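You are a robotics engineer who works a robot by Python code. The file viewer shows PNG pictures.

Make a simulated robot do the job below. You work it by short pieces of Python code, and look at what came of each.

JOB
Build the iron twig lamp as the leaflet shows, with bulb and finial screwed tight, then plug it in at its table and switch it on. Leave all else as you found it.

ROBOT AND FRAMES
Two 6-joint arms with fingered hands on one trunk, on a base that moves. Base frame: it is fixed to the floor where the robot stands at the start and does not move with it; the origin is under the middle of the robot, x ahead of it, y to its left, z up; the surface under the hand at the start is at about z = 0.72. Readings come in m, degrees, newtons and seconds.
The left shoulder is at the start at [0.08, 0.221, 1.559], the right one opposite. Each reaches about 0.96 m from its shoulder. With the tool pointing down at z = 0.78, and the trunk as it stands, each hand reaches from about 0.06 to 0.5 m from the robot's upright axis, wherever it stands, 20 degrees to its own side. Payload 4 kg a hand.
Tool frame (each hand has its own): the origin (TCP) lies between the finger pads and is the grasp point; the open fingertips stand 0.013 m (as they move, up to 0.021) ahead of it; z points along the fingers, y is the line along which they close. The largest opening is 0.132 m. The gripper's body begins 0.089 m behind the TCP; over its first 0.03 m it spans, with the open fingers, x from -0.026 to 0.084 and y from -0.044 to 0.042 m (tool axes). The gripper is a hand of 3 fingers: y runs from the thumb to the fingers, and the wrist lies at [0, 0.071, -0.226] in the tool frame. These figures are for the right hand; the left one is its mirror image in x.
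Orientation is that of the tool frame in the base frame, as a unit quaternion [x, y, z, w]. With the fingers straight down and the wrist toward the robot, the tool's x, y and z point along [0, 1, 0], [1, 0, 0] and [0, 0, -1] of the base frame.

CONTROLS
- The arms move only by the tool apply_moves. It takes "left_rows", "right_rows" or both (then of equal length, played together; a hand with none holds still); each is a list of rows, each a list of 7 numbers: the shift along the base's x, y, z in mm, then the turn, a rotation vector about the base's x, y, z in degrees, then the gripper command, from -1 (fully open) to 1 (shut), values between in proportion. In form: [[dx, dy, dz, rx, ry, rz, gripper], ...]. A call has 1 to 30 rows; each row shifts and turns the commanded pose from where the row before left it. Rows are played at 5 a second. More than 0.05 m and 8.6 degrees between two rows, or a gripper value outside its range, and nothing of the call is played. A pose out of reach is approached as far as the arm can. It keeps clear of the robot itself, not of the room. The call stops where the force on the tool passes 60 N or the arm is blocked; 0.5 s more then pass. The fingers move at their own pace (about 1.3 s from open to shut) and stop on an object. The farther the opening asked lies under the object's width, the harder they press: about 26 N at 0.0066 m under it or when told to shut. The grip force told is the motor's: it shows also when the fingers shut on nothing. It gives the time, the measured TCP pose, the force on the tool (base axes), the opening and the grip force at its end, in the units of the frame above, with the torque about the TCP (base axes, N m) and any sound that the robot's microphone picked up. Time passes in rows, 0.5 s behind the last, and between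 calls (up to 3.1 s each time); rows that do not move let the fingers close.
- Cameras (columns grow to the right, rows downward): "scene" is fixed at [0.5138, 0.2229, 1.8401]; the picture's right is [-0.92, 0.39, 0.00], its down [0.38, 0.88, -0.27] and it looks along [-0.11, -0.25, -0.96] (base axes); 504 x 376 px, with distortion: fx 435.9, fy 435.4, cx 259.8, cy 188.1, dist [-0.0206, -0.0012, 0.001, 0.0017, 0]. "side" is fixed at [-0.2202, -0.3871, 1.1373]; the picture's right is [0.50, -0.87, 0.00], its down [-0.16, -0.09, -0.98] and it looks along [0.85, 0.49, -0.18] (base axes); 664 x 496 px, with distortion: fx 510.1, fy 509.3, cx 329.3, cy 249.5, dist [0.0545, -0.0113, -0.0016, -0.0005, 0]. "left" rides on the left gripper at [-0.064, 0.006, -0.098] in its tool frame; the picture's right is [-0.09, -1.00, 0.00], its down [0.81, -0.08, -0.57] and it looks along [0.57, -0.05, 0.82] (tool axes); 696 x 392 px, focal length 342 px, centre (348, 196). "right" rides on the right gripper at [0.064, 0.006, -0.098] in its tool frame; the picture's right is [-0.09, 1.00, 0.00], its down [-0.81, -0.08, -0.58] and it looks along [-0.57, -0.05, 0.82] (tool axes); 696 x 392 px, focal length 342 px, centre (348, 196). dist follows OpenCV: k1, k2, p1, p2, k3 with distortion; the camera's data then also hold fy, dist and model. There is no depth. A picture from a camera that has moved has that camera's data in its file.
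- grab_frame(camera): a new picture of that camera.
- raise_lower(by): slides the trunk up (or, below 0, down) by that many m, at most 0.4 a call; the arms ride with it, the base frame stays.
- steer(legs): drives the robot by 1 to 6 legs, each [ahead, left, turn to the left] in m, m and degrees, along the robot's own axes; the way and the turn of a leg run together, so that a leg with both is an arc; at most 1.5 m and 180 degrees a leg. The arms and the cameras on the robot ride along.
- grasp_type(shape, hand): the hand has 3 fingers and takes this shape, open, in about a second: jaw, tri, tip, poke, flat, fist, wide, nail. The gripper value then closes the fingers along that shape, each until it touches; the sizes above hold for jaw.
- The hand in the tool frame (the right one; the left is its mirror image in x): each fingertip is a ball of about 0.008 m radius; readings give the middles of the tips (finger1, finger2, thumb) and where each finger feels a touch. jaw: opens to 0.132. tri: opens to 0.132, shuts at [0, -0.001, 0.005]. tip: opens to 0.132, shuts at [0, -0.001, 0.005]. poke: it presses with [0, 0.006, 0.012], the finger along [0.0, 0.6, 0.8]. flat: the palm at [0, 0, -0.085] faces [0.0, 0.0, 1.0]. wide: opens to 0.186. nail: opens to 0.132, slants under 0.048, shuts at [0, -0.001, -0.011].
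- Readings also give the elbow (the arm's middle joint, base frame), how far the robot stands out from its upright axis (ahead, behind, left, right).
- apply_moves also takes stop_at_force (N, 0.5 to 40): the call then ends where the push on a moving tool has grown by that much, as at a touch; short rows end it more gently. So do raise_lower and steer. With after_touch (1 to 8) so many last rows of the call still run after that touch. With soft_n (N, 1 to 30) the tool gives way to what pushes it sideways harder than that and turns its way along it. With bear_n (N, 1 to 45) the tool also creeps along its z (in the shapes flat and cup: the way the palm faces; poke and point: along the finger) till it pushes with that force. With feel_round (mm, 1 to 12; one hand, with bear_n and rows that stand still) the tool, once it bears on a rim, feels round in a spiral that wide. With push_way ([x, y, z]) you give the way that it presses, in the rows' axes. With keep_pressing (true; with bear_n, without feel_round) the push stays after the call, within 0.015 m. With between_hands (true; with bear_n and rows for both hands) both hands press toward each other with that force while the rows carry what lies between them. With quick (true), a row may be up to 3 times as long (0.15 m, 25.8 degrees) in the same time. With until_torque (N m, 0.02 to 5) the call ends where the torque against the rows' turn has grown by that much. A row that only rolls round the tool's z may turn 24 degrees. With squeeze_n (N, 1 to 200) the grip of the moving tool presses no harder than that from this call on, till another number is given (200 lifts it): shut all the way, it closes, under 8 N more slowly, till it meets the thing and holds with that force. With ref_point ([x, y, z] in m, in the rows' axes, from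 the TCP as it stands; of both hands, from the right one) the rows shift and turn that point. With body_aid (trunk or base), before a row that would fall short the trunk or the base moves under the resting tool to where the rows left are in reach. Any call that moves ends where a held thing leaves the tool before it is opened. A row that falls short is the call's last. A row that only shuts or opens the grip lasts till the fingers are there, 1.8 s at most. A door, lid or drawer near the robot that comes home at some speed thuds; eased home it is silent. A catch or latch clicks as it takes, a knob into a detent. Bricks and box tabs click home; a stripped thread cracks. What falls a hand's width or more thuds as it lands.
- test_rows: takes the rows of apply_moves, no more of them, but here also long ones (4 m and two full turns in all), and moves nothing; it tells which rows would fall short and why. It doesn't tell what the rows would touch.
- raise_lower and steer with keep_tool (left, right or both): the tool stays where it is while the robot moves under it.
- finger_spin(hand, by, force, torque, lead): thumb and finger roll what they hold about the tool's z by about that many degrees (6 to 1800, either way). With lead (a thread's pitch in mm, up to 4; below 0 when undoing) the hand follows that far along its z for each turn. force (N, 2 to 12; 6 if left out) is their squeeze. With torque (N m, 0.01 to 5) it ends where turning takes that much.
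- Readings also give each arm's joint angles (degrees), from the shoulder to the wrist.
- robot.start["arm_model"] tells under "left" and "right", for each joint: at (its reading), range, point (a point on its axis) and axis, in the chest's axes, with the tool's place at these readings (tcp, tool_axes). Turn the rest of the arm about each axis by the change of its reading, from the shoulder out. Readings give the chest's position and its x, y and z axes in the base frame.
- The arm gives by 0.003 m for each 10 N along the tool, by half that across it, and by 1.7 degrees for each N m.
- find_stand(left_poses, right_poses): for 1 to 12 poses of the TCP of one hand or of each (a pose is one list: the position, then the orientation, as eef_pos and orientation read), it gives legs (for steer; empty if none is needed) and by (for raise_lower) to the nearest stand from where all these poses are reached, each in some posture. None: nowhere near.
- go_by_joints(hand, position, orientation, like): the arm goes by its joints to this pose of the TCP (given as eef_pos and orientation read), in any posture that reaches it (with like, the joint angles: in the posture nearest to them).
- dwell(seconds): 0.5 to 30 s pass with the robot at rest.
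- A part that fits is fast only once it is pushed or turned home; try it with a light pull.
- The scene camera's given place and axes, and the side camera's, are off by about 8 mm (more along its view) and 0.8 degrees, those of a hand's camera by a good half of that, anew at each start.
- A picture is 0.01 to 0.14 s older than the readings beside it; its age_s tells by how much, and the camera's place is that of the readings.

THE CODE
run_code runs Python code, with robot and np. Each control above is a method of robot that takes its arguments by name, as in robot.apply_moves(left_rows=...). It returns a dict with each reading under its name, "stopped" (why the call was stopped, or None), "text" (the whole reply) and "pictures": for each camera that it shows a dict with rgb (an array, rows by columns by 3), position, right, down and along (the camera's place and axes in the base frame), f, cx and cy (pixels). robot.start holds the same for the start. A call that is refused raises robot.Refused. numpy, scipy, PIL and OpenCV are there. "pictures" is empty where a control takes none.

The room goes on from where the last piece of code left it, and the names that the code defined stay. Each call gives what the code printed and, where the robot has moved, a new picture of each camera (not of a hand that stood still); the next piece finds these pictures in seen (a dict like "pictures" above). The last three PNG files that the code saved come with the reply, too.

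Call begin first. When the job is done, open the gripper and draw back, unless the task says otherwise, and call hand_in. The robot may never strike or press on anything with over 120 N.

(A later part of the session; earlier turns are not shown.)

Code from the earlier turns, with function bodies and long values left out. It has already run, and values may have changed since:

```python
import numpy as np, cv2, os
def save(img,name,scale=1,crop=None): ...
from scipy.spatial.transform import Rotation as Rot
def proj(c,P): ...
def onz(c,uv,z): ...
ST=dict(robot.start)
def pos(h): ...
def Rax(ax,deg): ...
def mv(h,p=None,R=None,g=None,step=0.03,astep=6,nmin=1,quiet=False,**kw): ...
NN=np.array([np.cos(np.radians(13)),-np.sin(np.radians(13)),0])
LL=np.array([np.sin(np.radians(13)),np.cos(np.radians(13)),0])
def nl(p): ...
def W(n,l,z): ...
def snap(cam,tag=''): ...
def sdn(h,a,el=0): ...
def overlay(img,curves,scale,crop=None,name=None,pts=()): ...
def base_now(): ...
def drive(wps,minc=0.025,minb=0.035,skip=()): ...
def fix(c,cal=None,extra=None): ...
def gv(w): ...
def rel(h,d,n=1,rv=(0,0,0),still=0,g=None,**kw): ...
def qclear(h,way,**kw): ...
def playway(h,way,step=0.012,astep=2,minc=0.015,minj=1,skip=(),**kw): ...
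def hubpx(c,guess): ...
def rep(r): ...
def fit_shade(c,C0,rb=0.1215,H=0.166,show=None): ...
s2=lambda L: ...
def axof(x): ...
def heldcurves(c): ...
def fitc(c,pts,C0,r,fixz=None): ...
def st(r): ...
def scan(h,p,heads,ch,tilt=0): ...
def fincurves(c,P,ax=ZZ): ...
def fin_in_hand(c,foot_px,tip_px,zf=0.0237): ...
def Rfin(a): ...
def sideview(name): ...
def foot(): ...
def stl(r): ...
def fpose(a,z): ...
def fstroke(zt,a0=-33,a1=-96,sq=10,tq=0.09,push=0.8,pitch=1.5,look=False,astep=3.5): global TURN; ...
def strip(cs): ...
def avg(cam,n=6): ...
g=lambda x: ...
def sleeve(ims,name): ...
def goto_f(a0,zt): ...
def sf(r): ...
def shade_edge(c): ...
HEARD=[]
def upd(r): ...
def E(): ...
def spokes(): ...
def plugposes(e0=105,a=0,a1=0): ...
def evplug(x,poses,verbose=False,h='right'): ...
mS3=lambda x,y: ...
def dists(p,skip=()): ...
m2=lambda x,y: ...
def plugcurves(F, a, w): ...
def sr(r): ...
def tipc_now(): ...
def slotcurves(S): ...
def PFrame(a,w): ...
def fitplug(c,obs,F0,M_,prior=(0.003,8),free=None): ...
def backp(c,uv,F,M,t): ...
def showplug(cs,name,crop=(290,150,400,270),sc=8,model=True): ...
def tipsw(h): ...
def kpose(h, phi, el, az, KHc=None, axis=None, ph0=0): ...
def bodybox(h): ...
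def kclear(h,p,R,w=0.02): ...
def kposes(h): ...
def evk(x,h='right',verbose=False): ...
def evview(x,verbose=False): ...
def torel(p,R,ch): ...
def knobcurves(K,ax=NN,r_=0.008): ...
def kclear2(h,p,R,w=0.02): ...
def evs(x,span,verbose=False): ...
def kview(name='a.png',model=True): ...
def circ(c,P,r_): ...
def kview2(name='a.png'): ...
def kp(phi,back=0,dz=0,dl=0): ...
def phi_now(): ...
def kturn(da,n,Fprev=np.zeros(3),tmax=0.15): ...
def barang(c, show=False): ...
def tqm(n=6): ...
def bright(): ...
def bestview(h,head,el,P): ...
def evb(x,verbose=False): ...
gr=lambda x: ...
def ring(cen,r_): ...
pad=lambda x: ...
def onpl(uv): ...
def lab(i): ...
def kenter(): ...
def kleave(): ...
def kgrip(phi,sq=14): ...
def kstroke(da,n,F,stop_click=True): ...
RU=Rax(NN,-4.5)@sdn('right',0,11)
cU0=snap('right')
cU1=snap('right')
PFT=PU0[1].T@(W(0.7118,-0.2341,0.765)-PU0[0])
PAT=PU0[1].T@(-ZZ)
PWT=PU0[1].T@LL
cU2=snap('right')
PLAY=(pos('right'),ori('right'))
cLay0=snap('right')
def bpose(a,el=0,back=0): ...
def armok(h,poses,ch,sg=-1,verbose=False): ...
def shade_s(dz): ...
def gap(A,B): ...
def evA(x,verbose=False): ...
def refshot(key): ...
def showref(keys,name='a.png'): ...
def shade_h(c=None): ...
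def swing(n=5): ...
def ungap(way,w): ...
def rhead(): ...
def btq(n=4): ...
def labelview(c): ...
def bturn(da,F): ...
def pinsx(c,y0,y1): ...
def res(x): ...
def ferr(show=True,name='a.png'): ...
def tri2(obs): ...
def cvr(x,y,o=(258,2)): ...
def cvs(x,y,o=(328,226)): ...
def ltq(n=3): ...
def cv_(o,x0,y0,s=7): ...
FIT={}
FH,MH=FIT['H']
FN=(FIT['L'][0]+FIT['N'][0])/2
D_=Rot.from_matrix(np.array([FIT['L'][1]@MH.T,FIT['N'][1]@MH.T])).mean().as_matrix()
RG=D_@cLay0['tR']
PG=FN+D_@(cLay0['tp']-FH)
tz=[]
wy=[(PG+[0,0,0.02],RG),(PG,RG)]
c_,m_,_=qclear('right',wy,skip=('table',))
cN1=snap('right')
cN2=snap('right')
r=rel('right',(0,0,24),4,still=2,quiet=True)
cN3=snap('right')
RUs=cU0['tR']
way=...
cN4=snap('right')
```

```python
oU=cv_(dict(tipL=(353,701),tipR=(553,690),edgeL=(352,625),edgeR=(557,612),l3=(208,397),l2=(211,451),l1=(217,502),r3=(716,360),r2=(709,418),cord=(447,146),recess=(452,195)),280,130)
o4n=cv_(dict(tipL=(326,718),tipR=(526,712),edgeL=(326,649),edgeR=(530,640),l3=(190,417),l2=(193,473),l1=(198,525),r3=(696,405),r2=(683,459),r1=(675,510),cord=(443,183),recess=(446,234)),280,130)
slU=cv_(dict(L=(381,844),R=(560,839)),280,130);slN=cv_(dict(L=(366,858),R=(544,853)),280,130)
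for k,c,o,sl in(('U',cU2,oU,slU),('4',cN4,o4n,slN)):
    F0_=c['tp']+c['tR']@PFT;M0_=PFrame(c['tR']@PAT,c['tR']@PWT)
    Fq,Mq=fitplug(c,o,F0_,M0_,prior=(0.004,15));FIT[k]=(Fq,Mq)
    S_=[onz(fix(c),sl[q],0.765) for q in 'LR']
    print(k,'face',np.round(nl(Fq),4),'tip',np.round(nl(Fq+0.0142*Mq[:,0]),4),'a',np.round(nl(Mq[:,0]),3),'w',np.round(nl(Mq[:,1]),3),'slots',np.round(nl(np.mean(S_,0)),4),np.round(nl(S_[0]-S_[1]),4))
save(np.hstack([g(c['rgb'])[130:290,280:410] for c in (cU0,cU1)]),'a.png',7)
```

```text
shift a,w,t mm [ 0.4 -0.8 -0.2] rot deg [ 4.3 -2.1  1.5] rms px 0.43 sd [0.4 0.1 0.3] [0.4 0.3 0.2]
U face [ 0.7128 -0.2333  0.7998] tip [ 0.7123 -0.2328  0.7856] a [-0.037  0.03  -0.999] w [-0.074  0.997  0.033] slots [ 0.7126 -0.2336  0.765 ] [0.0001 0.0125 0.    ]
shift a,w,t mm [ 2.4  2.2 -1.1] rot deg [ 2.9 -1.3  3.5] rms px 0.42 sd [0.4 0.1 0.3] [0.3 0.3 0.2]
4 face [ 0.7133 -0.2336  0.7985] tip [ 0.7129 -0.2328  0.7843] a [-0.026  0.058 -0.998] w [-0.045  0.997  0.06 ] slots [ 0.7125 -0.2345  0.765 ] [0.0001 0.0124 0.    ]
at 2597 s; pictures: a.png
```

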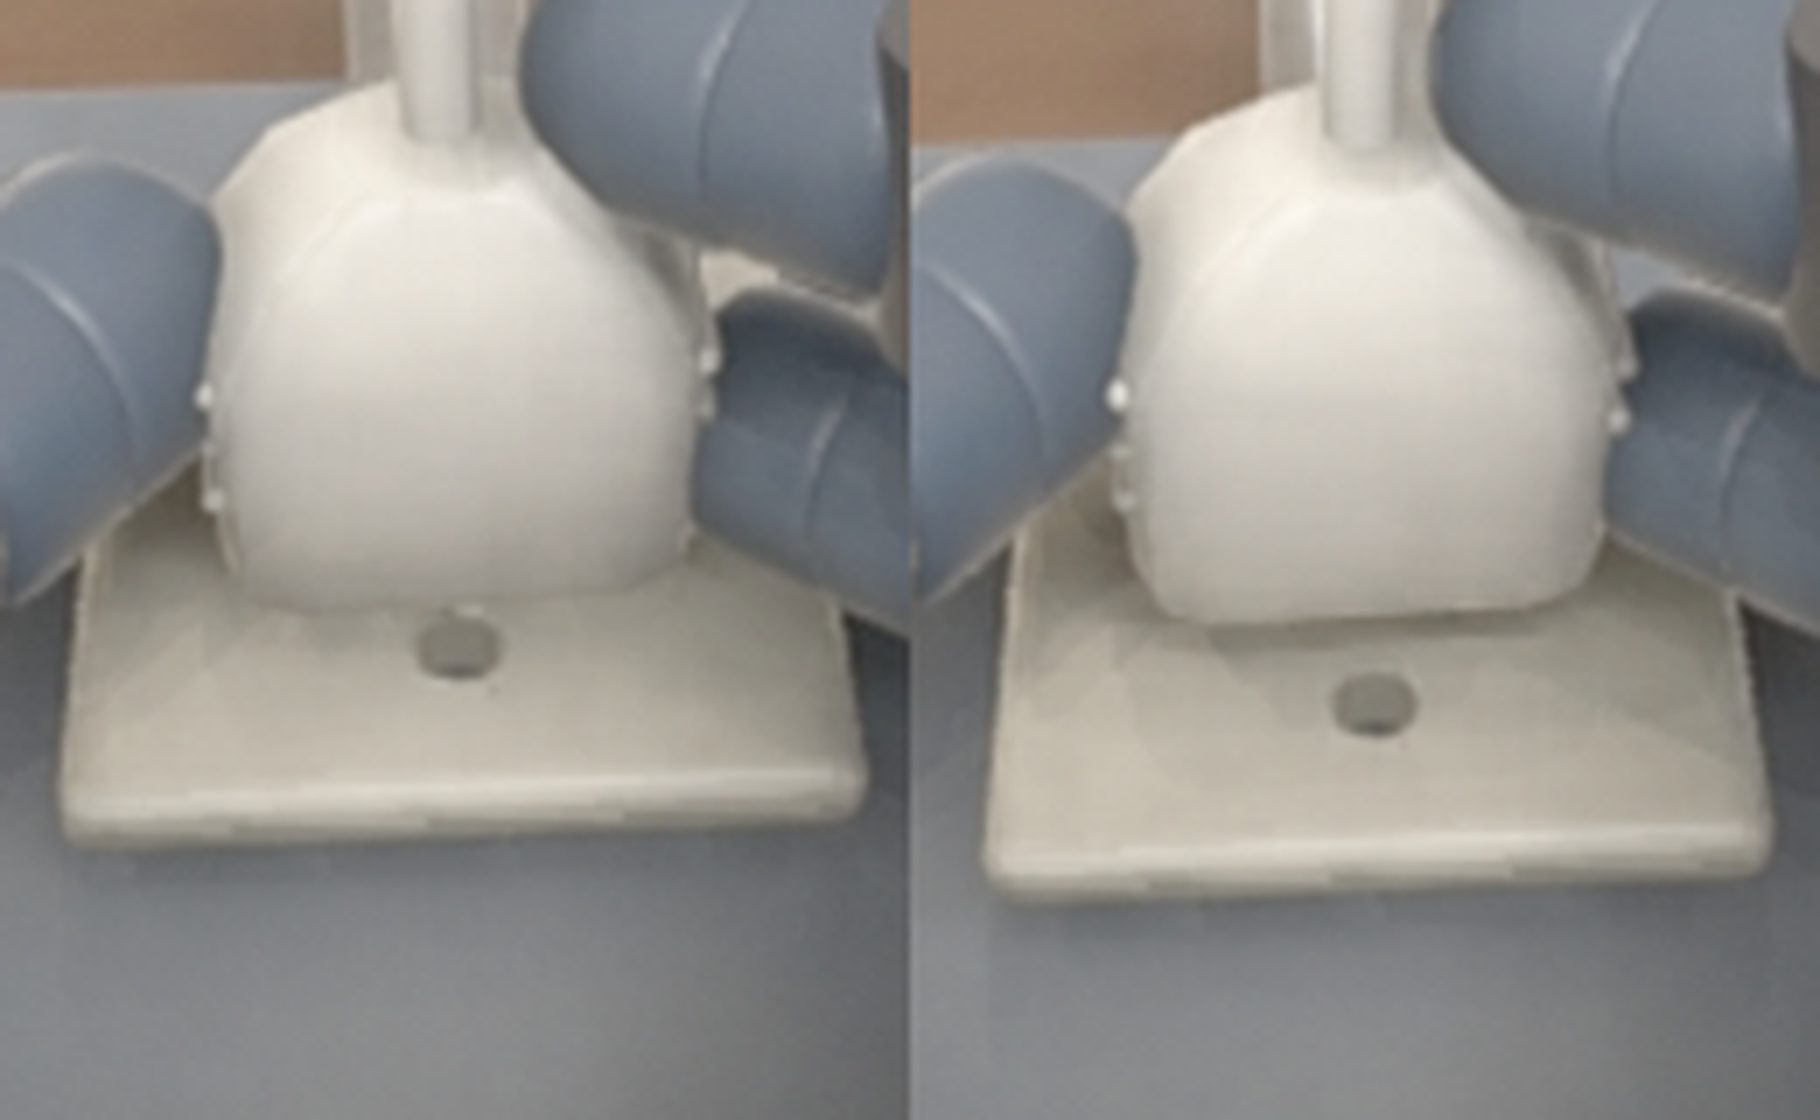

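```python
Fq,Mq=FIT['4'];tip=Fq+0.0142*Mq[:,0]
Mt=PFrame(W(-0.02,0.008,-1),W(-0.02,1,0));Dq=Mt@Mq.T
print(np.round(nl(Rot.from_matrix(Dq).as_rotvec(degrees=True)),1))
PFT2=cN4['tR'].T@(Fq-cN4['tp']);PAT2=cN4['tR'].T@Mq[:,0];PWT2=cN4['tR'].T@Mq[:,1]
Rn=Dq@cN4['tR'];tipt=W(0.7125,-0.2344,0.7695);Pn=tipt-Rn@(PFT2+0.0142*PAT2)
print(nl(Pn))
mv('right',Pn+[0,0,0.008],Rn,step=0.003,astep=1.5,quiet=True)
r=mv('right',Pn,Rn,step=0.002,stop_at_force=2.5)
def plugview(name='a.png'):
    c=snap('right');F0_=c['tp']+c['tR']@PFT2;a_=c['tR']@PAT2;w_=c['tR']@PWT2;t_=np.cross(a_,w_)
    cu=[np.array([F0_+s_*0.0062*w_+0.003*tt*t_+d*a_ for d in (0.0142,0.0142+(F0_[2]-0.0142-0.765))]) for s_ in(1,-1) for tt in (1,-1)]
    im=overlay(np.clip(g(c['rgb']),0,255).astype(np.uint8),[proj(fix(c),x) for x in cu],14,(310,205,380,270))
    save(np.hstack([im,overlay(np.clip(g(c['rgb']),0,255).astype(np.uint8),[],14,(310,205,380,270))]),name);print('tip',np.round(nl(F0_+0.0142*a_),4));return c
cN5=plugview()
```

```text
[-2.9 -0.3 -1.5]
[ 0.708  -0.2333  0.8047]
right pos [ 0.6387 -0.3852  0.8041] F [0.0, 0.3, -1.0] T [-0.01, 0.0, 0.02] w 0.0205 gf 8.1 q [-3.6, 7.3, 0.0, 52.9, 116.6, -31.2, -36.0] stopped: None
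tip [ 0.7134 -0.2328  0.7689]
at 2599 s; pictures: scene, right, side, a.png
```

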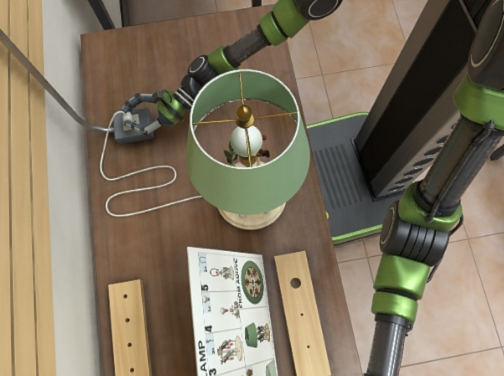

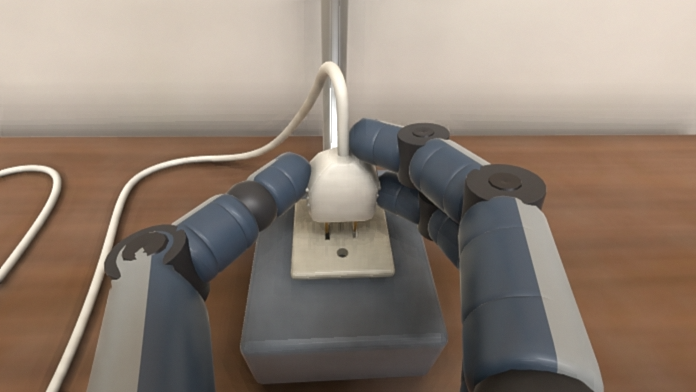

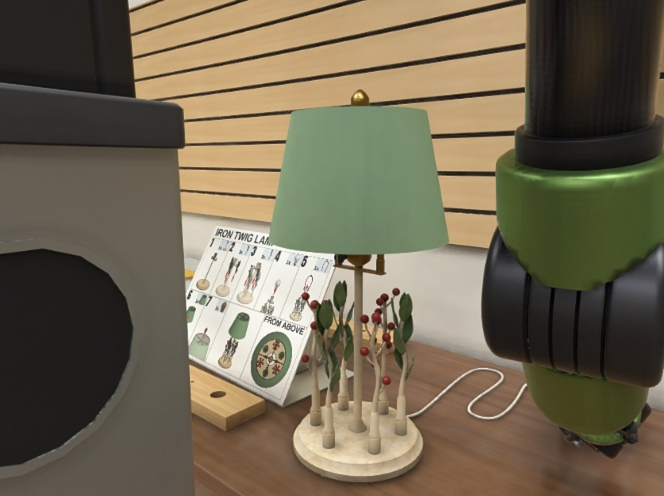

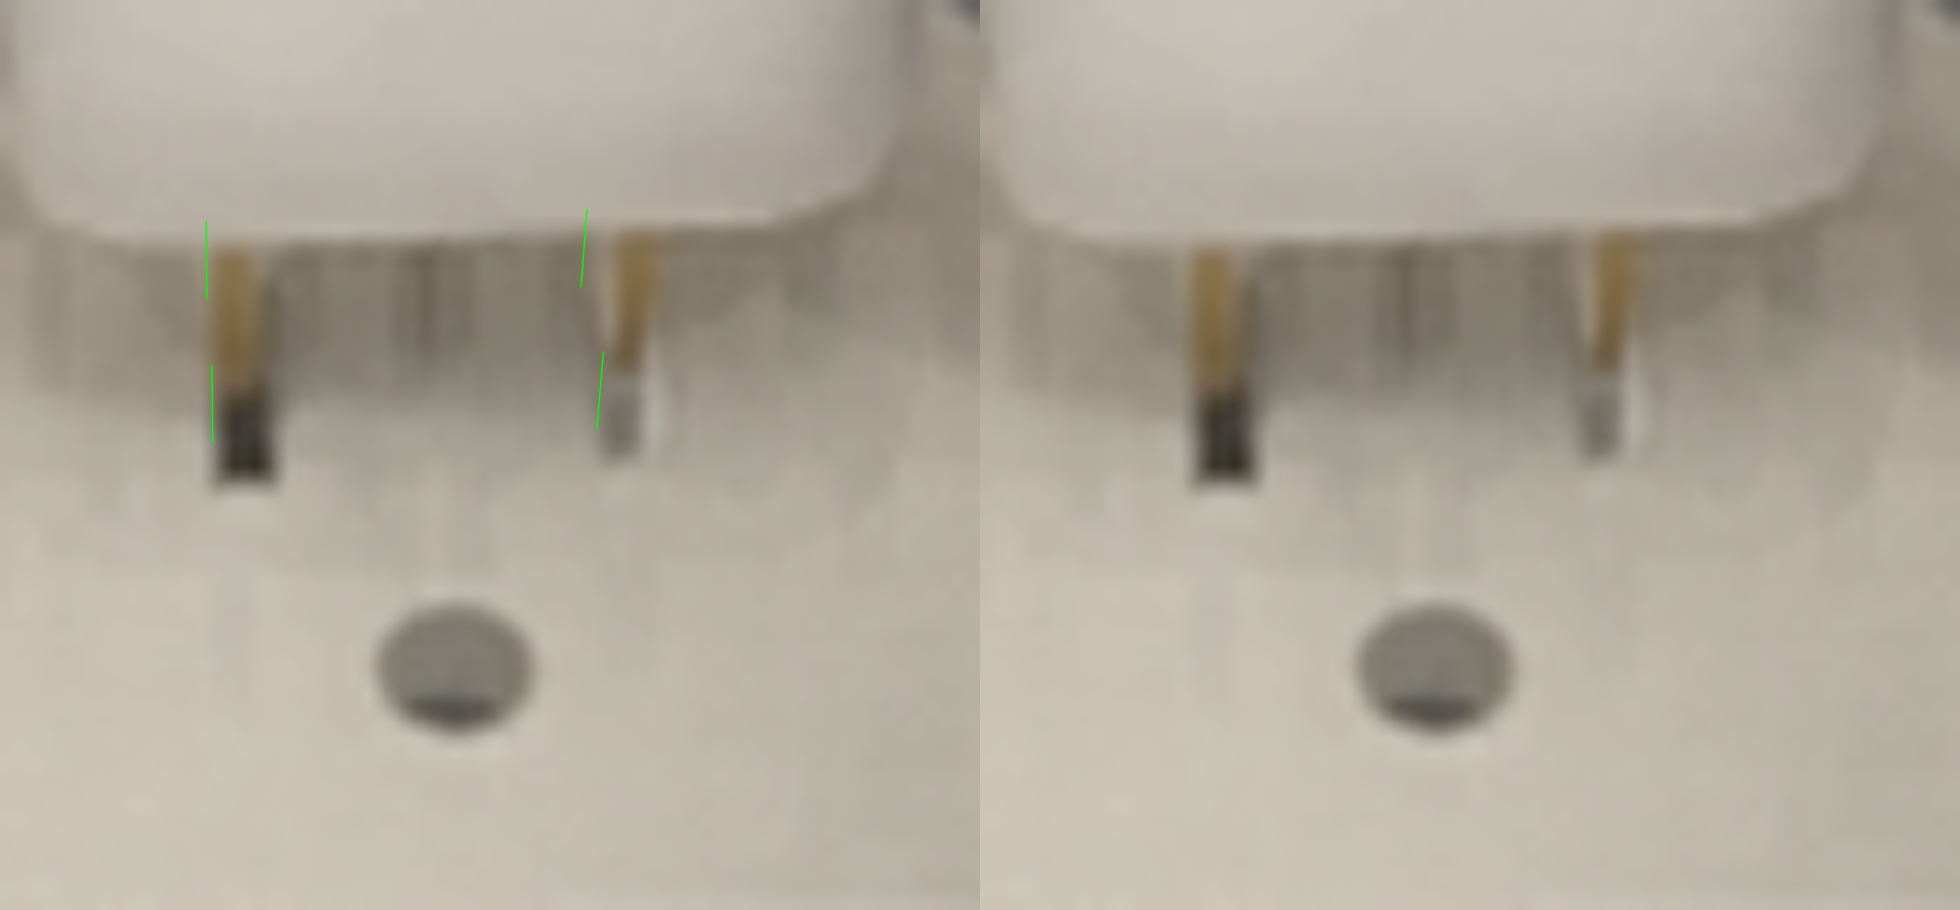

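```python
r=rel('right',(0,0,-9),9,still=2,stop_at_force=3,quiet=True);sr(r)
cN6=plugview()
```

```text
tcp [ 0.7083 -0.2328  0.7953] F nl [ 0.49  0.24 -0.43] T [0.01 0.03 0.01] w 0.0205 8.3 None
tip [ 0.7129 -0.2338  0.7601]
at 2602 s; pictures: scene, right, side, a.png
```

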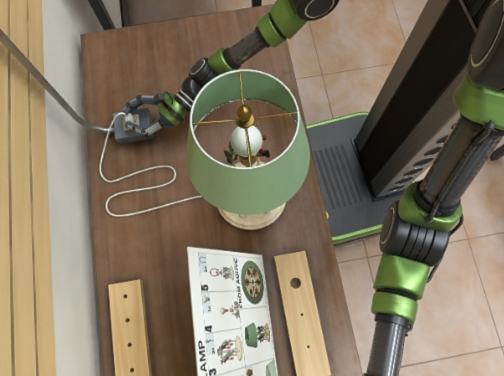

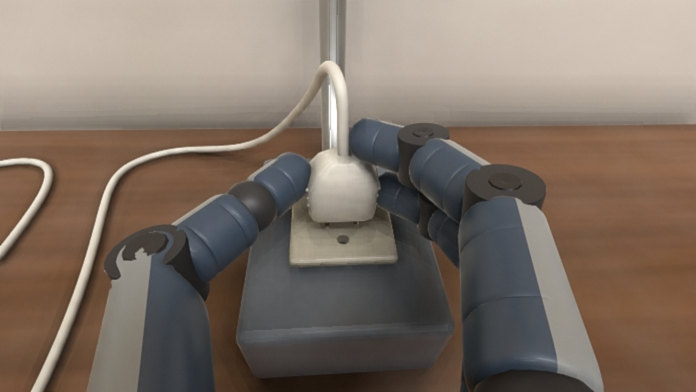

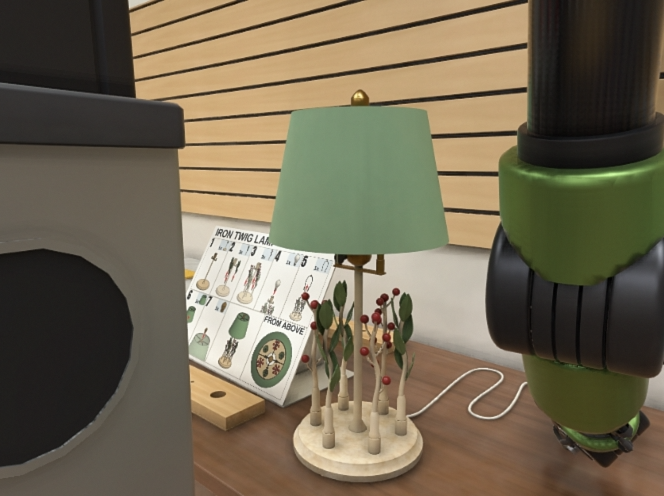

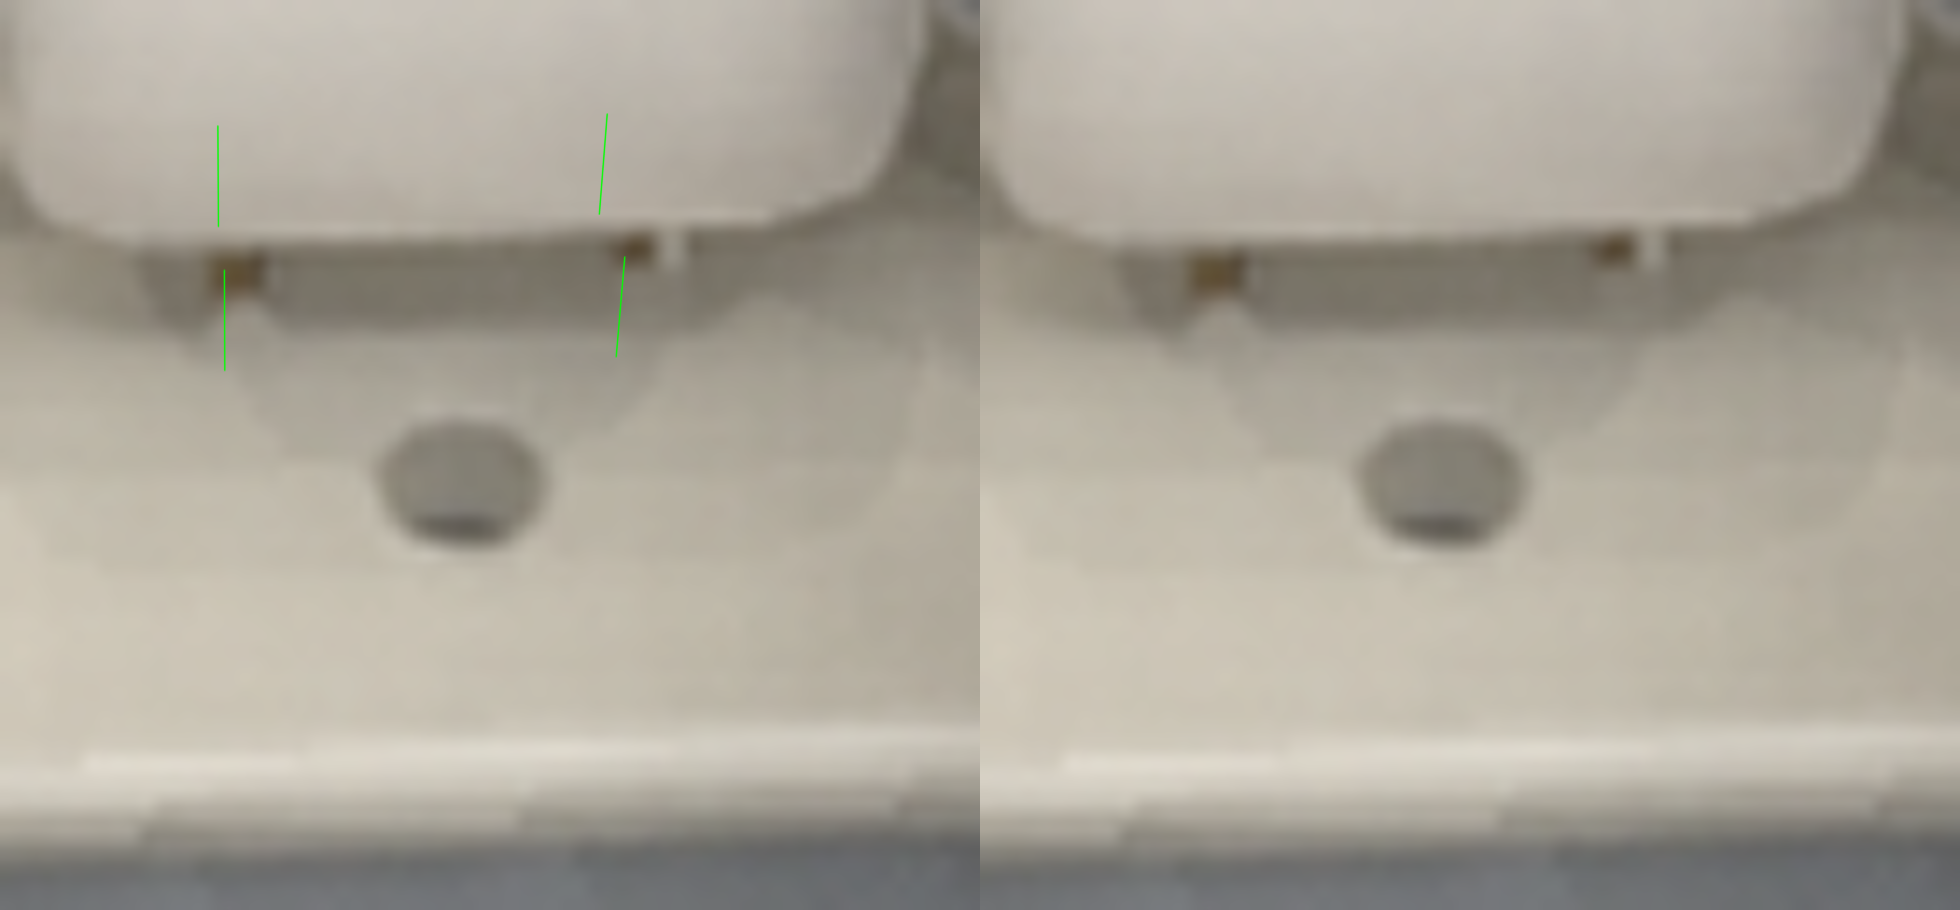

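```python
r=rel('right',(0,0,-11),11,still=2,stop_at_force=6,quiet=True);sr(r)
print(HEARD[-2:],tipsw('right'),{k:v for k,v in ST.items() if 'touch' in k})
cN7=snap('right')
save(np.hstack([g(c['rgb'])[130:290,280:410] for c in (cU0,cN7)]),'a.png',7)
```

```text
tcp [ 0.7078 -0.2318  0.7868] F nl [-0.4  -0.23  3.31] T [-0.04  0.02  0.01] w 0.02 12.2 None
[(2397.8, 'pop'), (2530.4, 'snap')] [[ 0.7152 -0.2433  0.7996]
 [ 0.7094 -0.2518  0.7766]
 [ 0.7116 -0.2135  0.7841]] {'left_touch': [[-0.009, 0.0111, 0.0046], [0.0081, 0.0109, 0.0052], [0.0, -0.0104, 0.0023]], 'right_touch': [[0.0075, 0.0084, 0.0041], [-0.011, 0.0139, 0.0042], [-0.0007, -0.0122, 0.0047]]}
at 2605 s; pictures: scene, right, side, a.png
```

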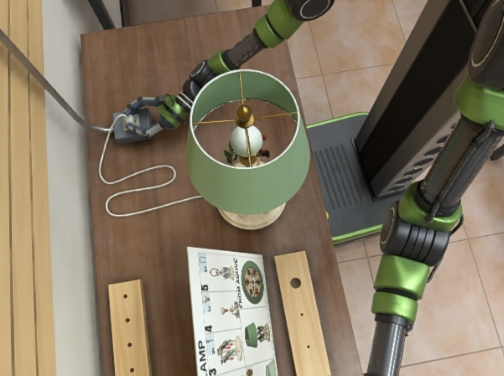

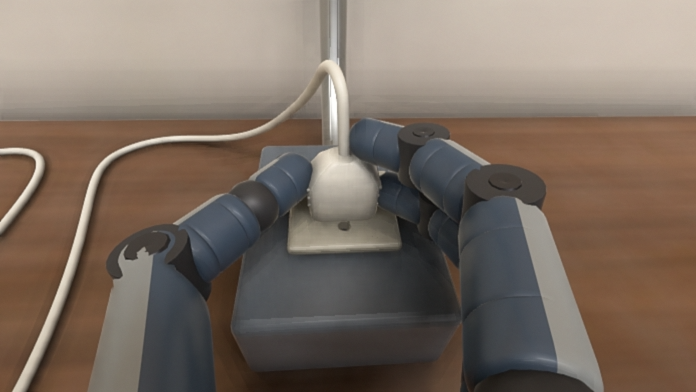

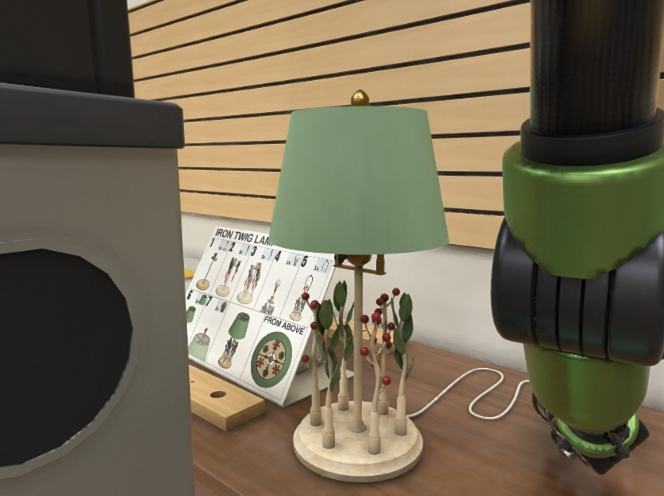

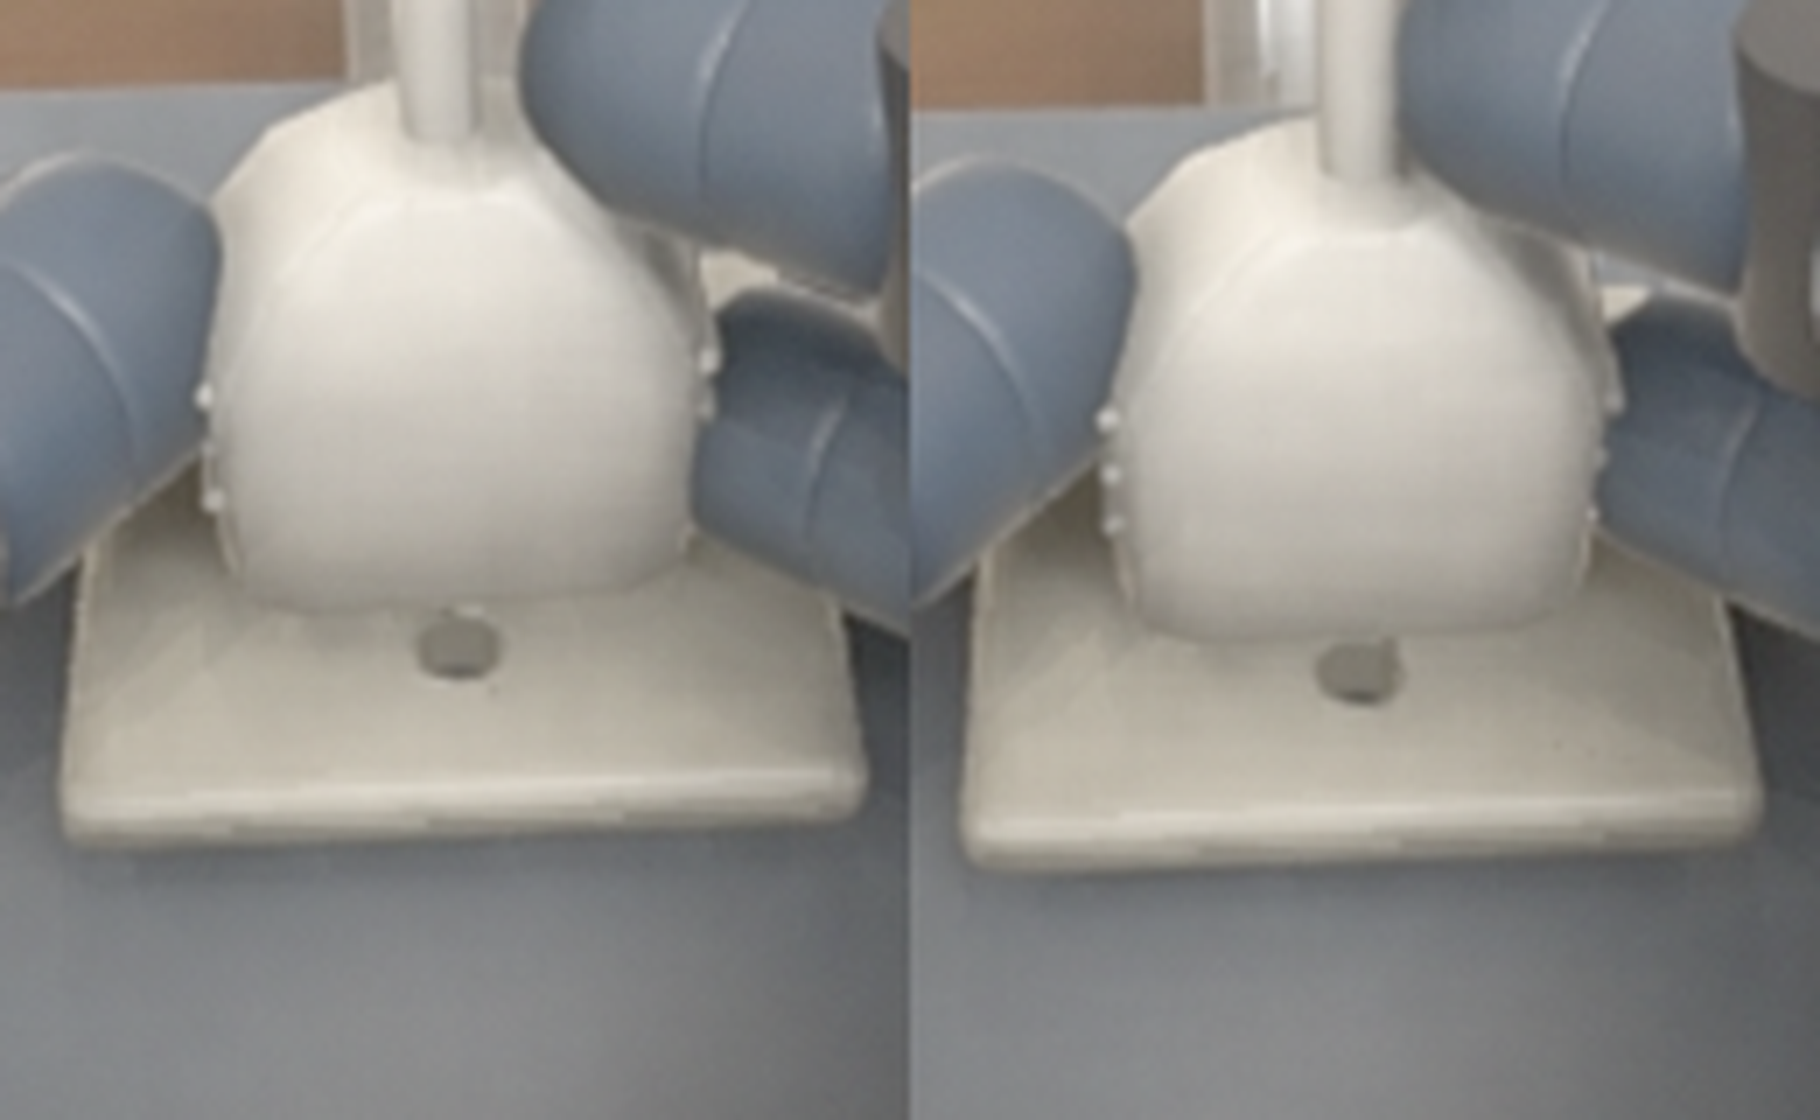

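```python
nh=len(HEARD)
for i in range(4):
    r=rel('right',(0,0,-1.2),1,still=3,quiet=True);F=sr(r)
    if len(HEARD)>nh or F[2]>11: break
print(HEARD[-2:],ST['right_touch'])
cN8=snap('right')
save(np.hstack([g(c['rgb'])[130:290,280:410] for c in (cU0,cN8)]),'a.png',7)
```

```text
** heard snap at 2605.7
tcp [ 0.7081 -0.232   0.7871] F nl [-0.04  0.51  6.24] T [-0.02  0.01 -0.01] w 0.02 12.3 None
[(2530.4, 'snap'), (2605.7, 'snap')] [[0.0069, 0.0081, 0.0035], [-0.0104, 0.0137, 0.0038], [-0.0012, -0.0123, 0.0042]]
at 2606 s; pictures: scene, side, a.png
```

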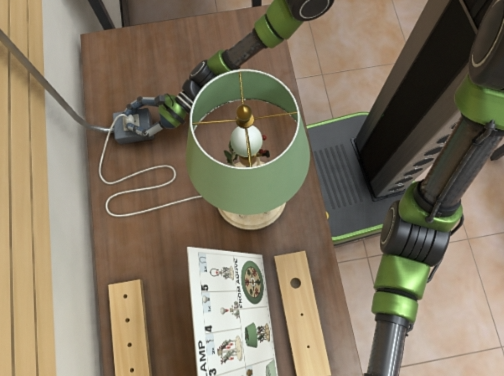

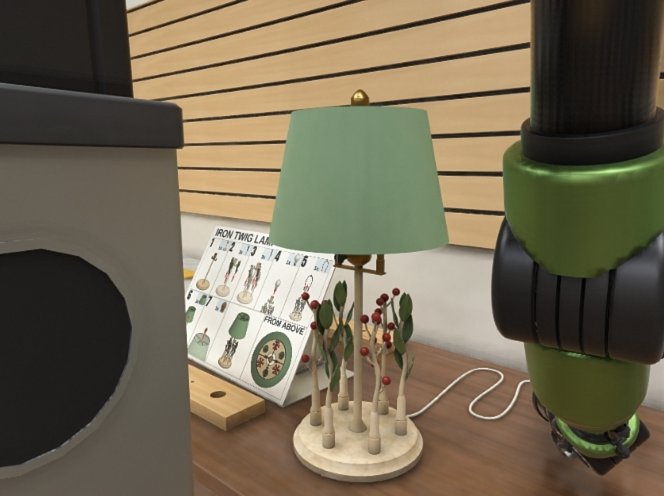

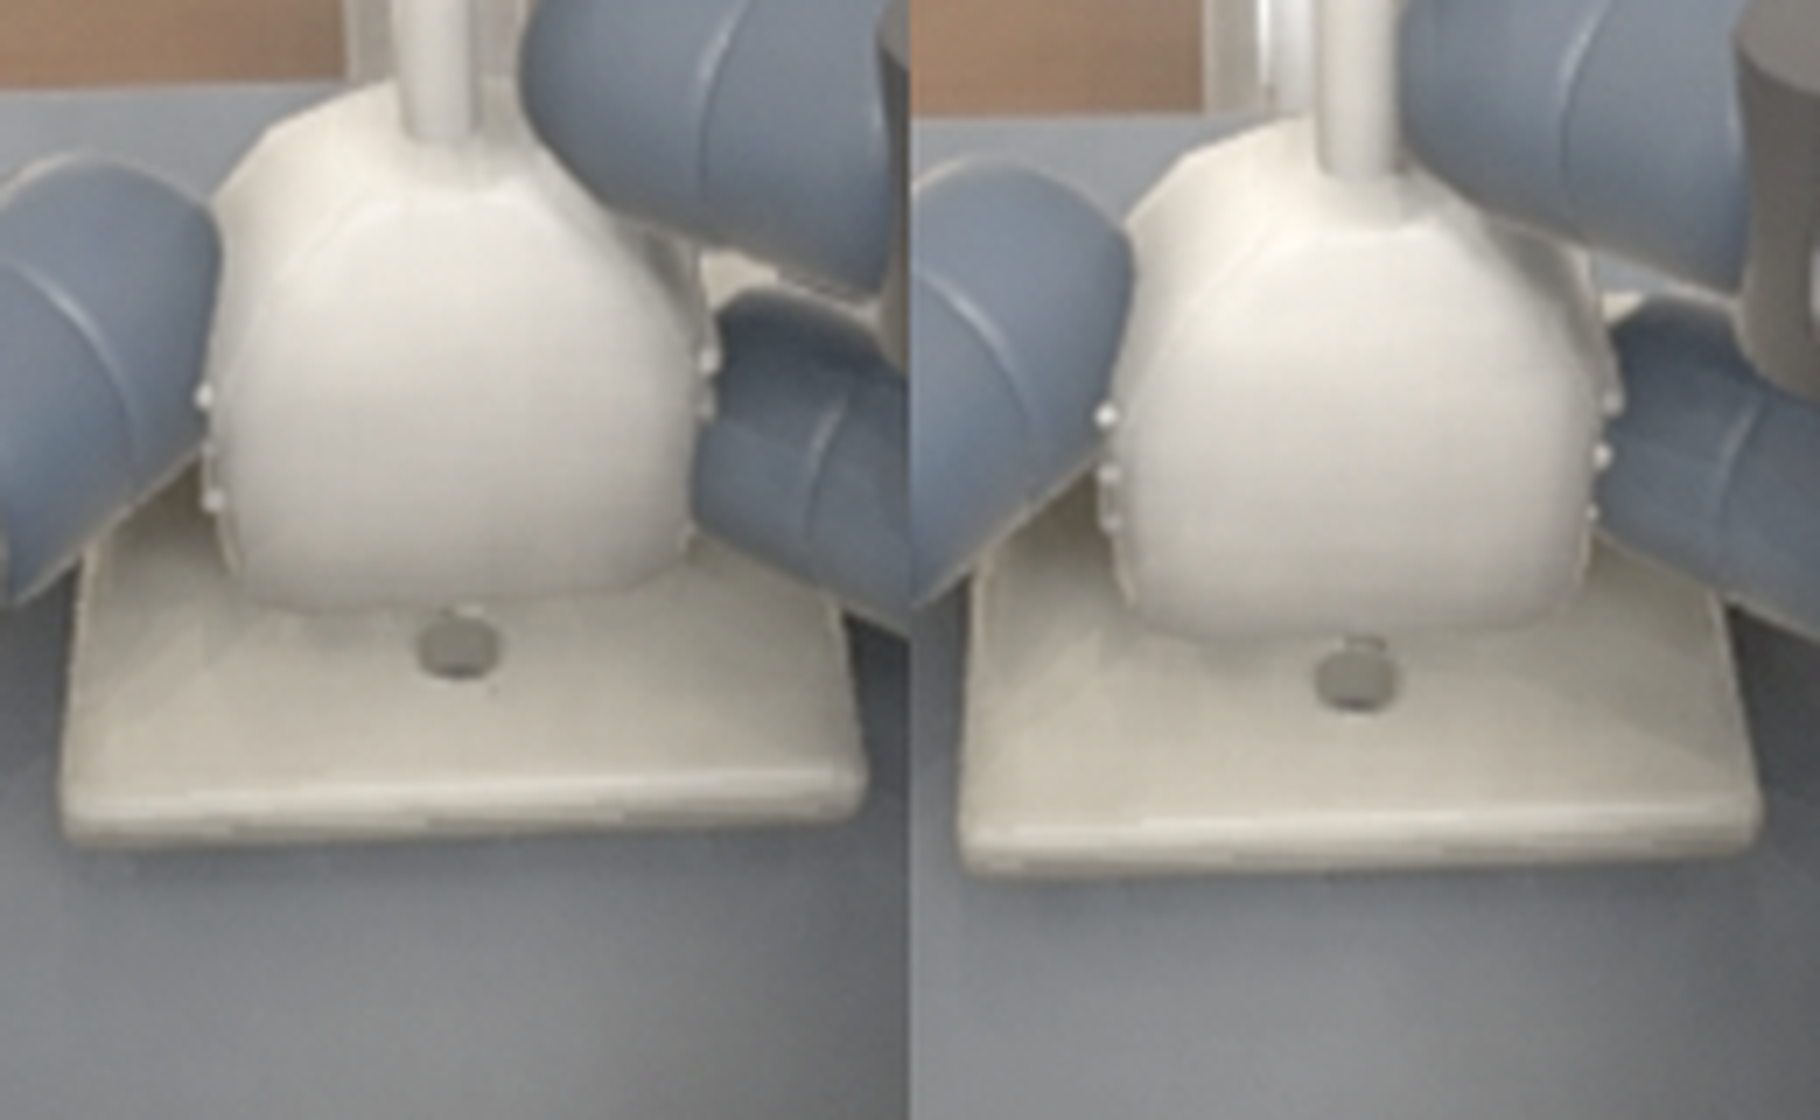

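```python
for i in range(2):
    r=rel('right',(0,0,-1.2),1,still=3,quiet=True);F=sr(r)
    if F[2]>12: break
cN9=snap('right')
r=rel('right',(0,0,F[2]*0.3),2,still=2,quiet=True);sr(r)
r=rel('right',(0,0,0),1,g=gv(0.05),still=4,quiet=True);sr(r)
r=rel('right',-50*NN+np.array([0,0,25]),6,still=1,quiet=True);sr(r)
cN10=snap('right');print(HEARD[-2:],bright())
save(np.hstack([g(c['rgb'])[130:290,280:410] for c in (cN8,cN9)]),'a.png',6)
```

```text
tcp [ 0.7082 -0.2319  0.7869] F nl [-0.91  0.2   8.23] T [-0.01 -0.   -0.01] w 0.0201 11.8 None
tcp [ 0.7083 -0.2319  0.7868] F nl [-2.38 -0.13 10.35] T [-0.01 -0.03 -0.01] w 0.0205 12.2 None
tcp [ 0.7083 -0.2317  0.7871] F nl [-1.81 -1.18  5.75] T [-0.02  0.01 -0.02] w 0.0206 12.1 None
tcp [ 0.7087 -0.2314  0.7866] F nl [-0.11 -0.13  0.08] T [-0.    0.01 -0.02] w 0.0505 0.1 None
tcp [ 0.659  -0.2323  0.8097] F nl [-0.16  0.27  0.2 ] T [-0.02 -0.   -0.02] w 0.0505 0.0 None
[(2530.4, 'snap'), (2605.7, 'snap')] 145.03541666666666
at 2613 s; pictures: scene, right, side, a.png
```

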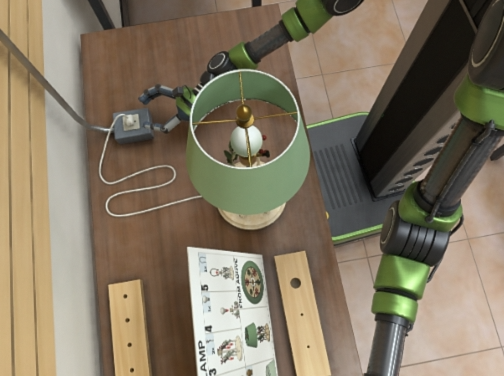

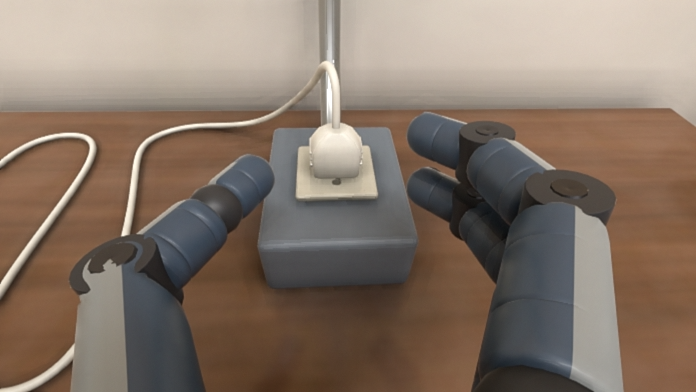

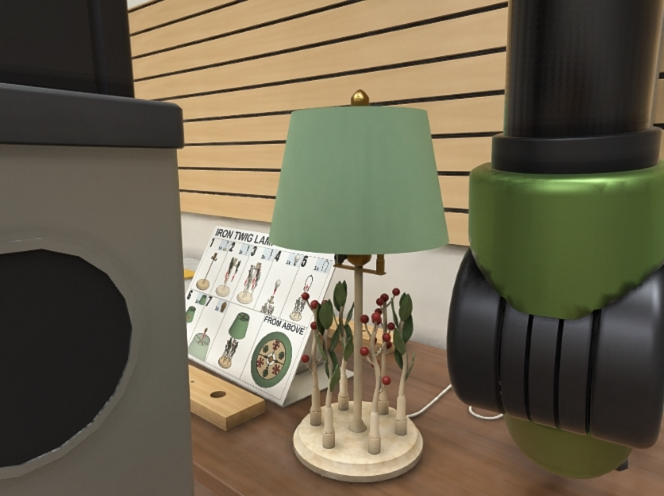

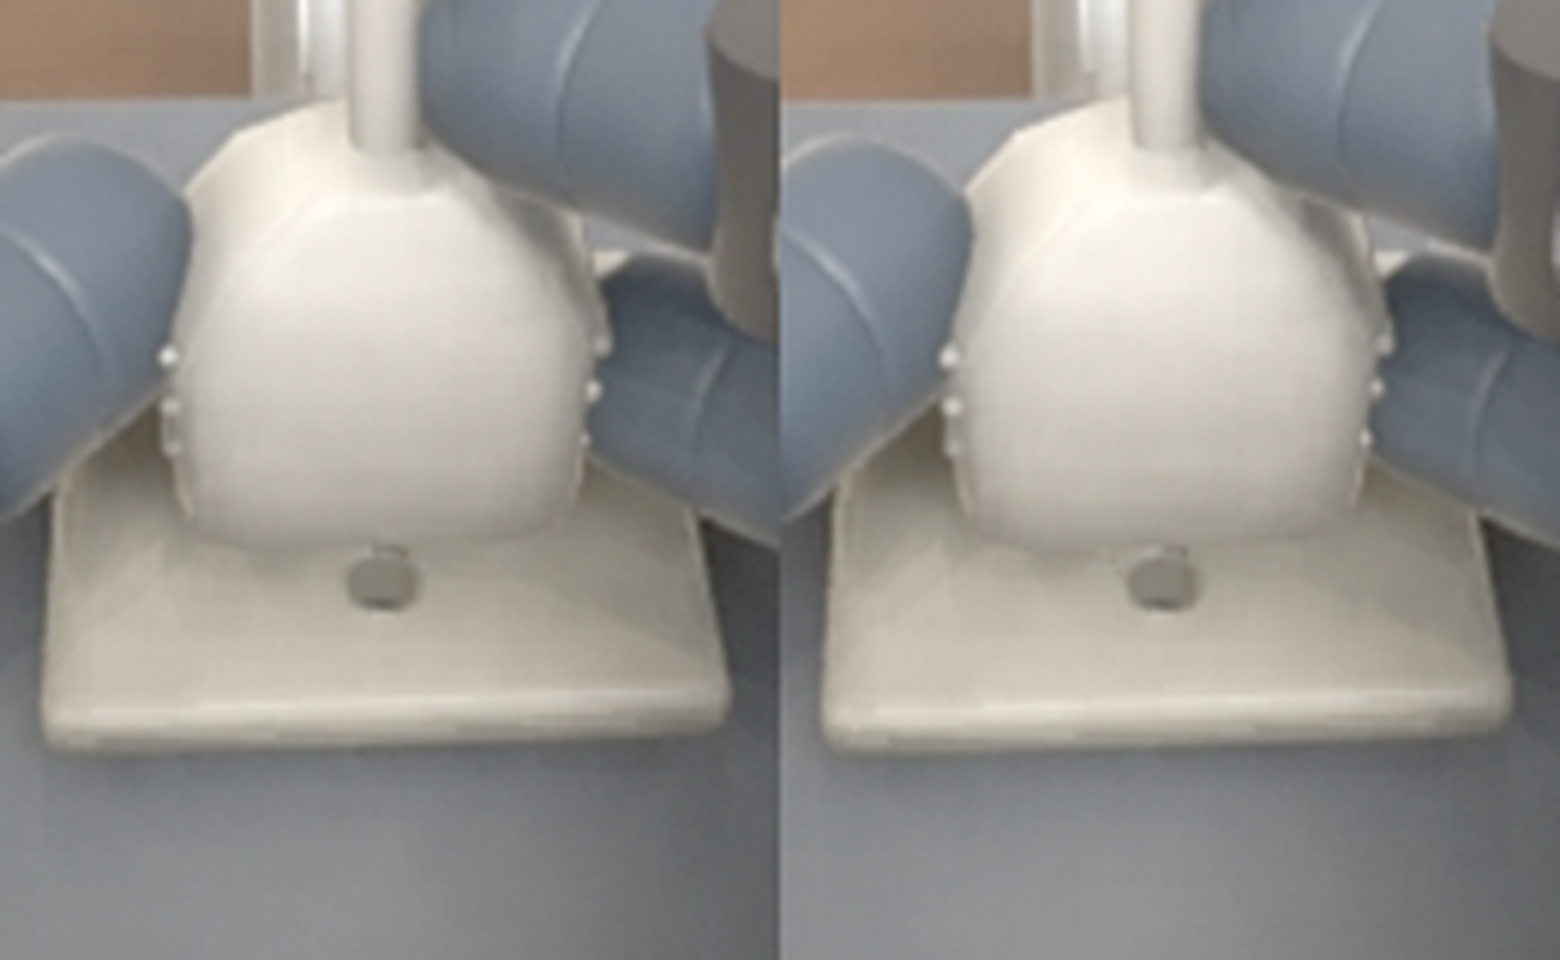

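```python
playway('right',[(W(0.655,-0.233,0.835),sdn('right',0,11))])
n0,l0,h0=base_now()
drive([(n0,l0,h0,0.08),(-0.30,-0.137,h0,0.08)])
print(nl(pos('right')),nl(pos('left')),HEARD[-1:])
```

```text
-> [ 0.655 -0.233  0.835] q [ -3.  -3.   0.  70. 111. -34. -23.] jm 24 jump 6 | body 0.090 ('table', 2) | fing 0.034 ('outlet', 17)
  clear 0.038 jm 24
right pos [ 0.5852 -0.3717  0.8333] F [-0.4, -0.2, 0.1] T [0.01, -0.02, 0.03] w 0.0505 gf 0.1 q [-2.7, -4.1, 0.0, 70.6, 110.7, -34.4, -22.4] stopped: None
  drive [ 0.0254 -0.1375  5.4     0.08  ] base 0.129 [('0.161', 'lshade', 75), ('0.063', 'outlet', 17), ('0.230', 'lshade', 3)]
  drive [-0.3   -0.137  5.4    0.08 ] base 0.128 [('0.190', 'lshade', 75), ('0.093', 'ltw4', 43), ('0.269', 'lshade', 3)]
base [-0.299 -0.139  5.9  ] chest z 1.506
[ 0.3332 -0.2325  0.9154] [0.134  0.665  1.2949] [(2605.7, 'snap')]
at 2618 s; pictures: scene, right, left, side
```

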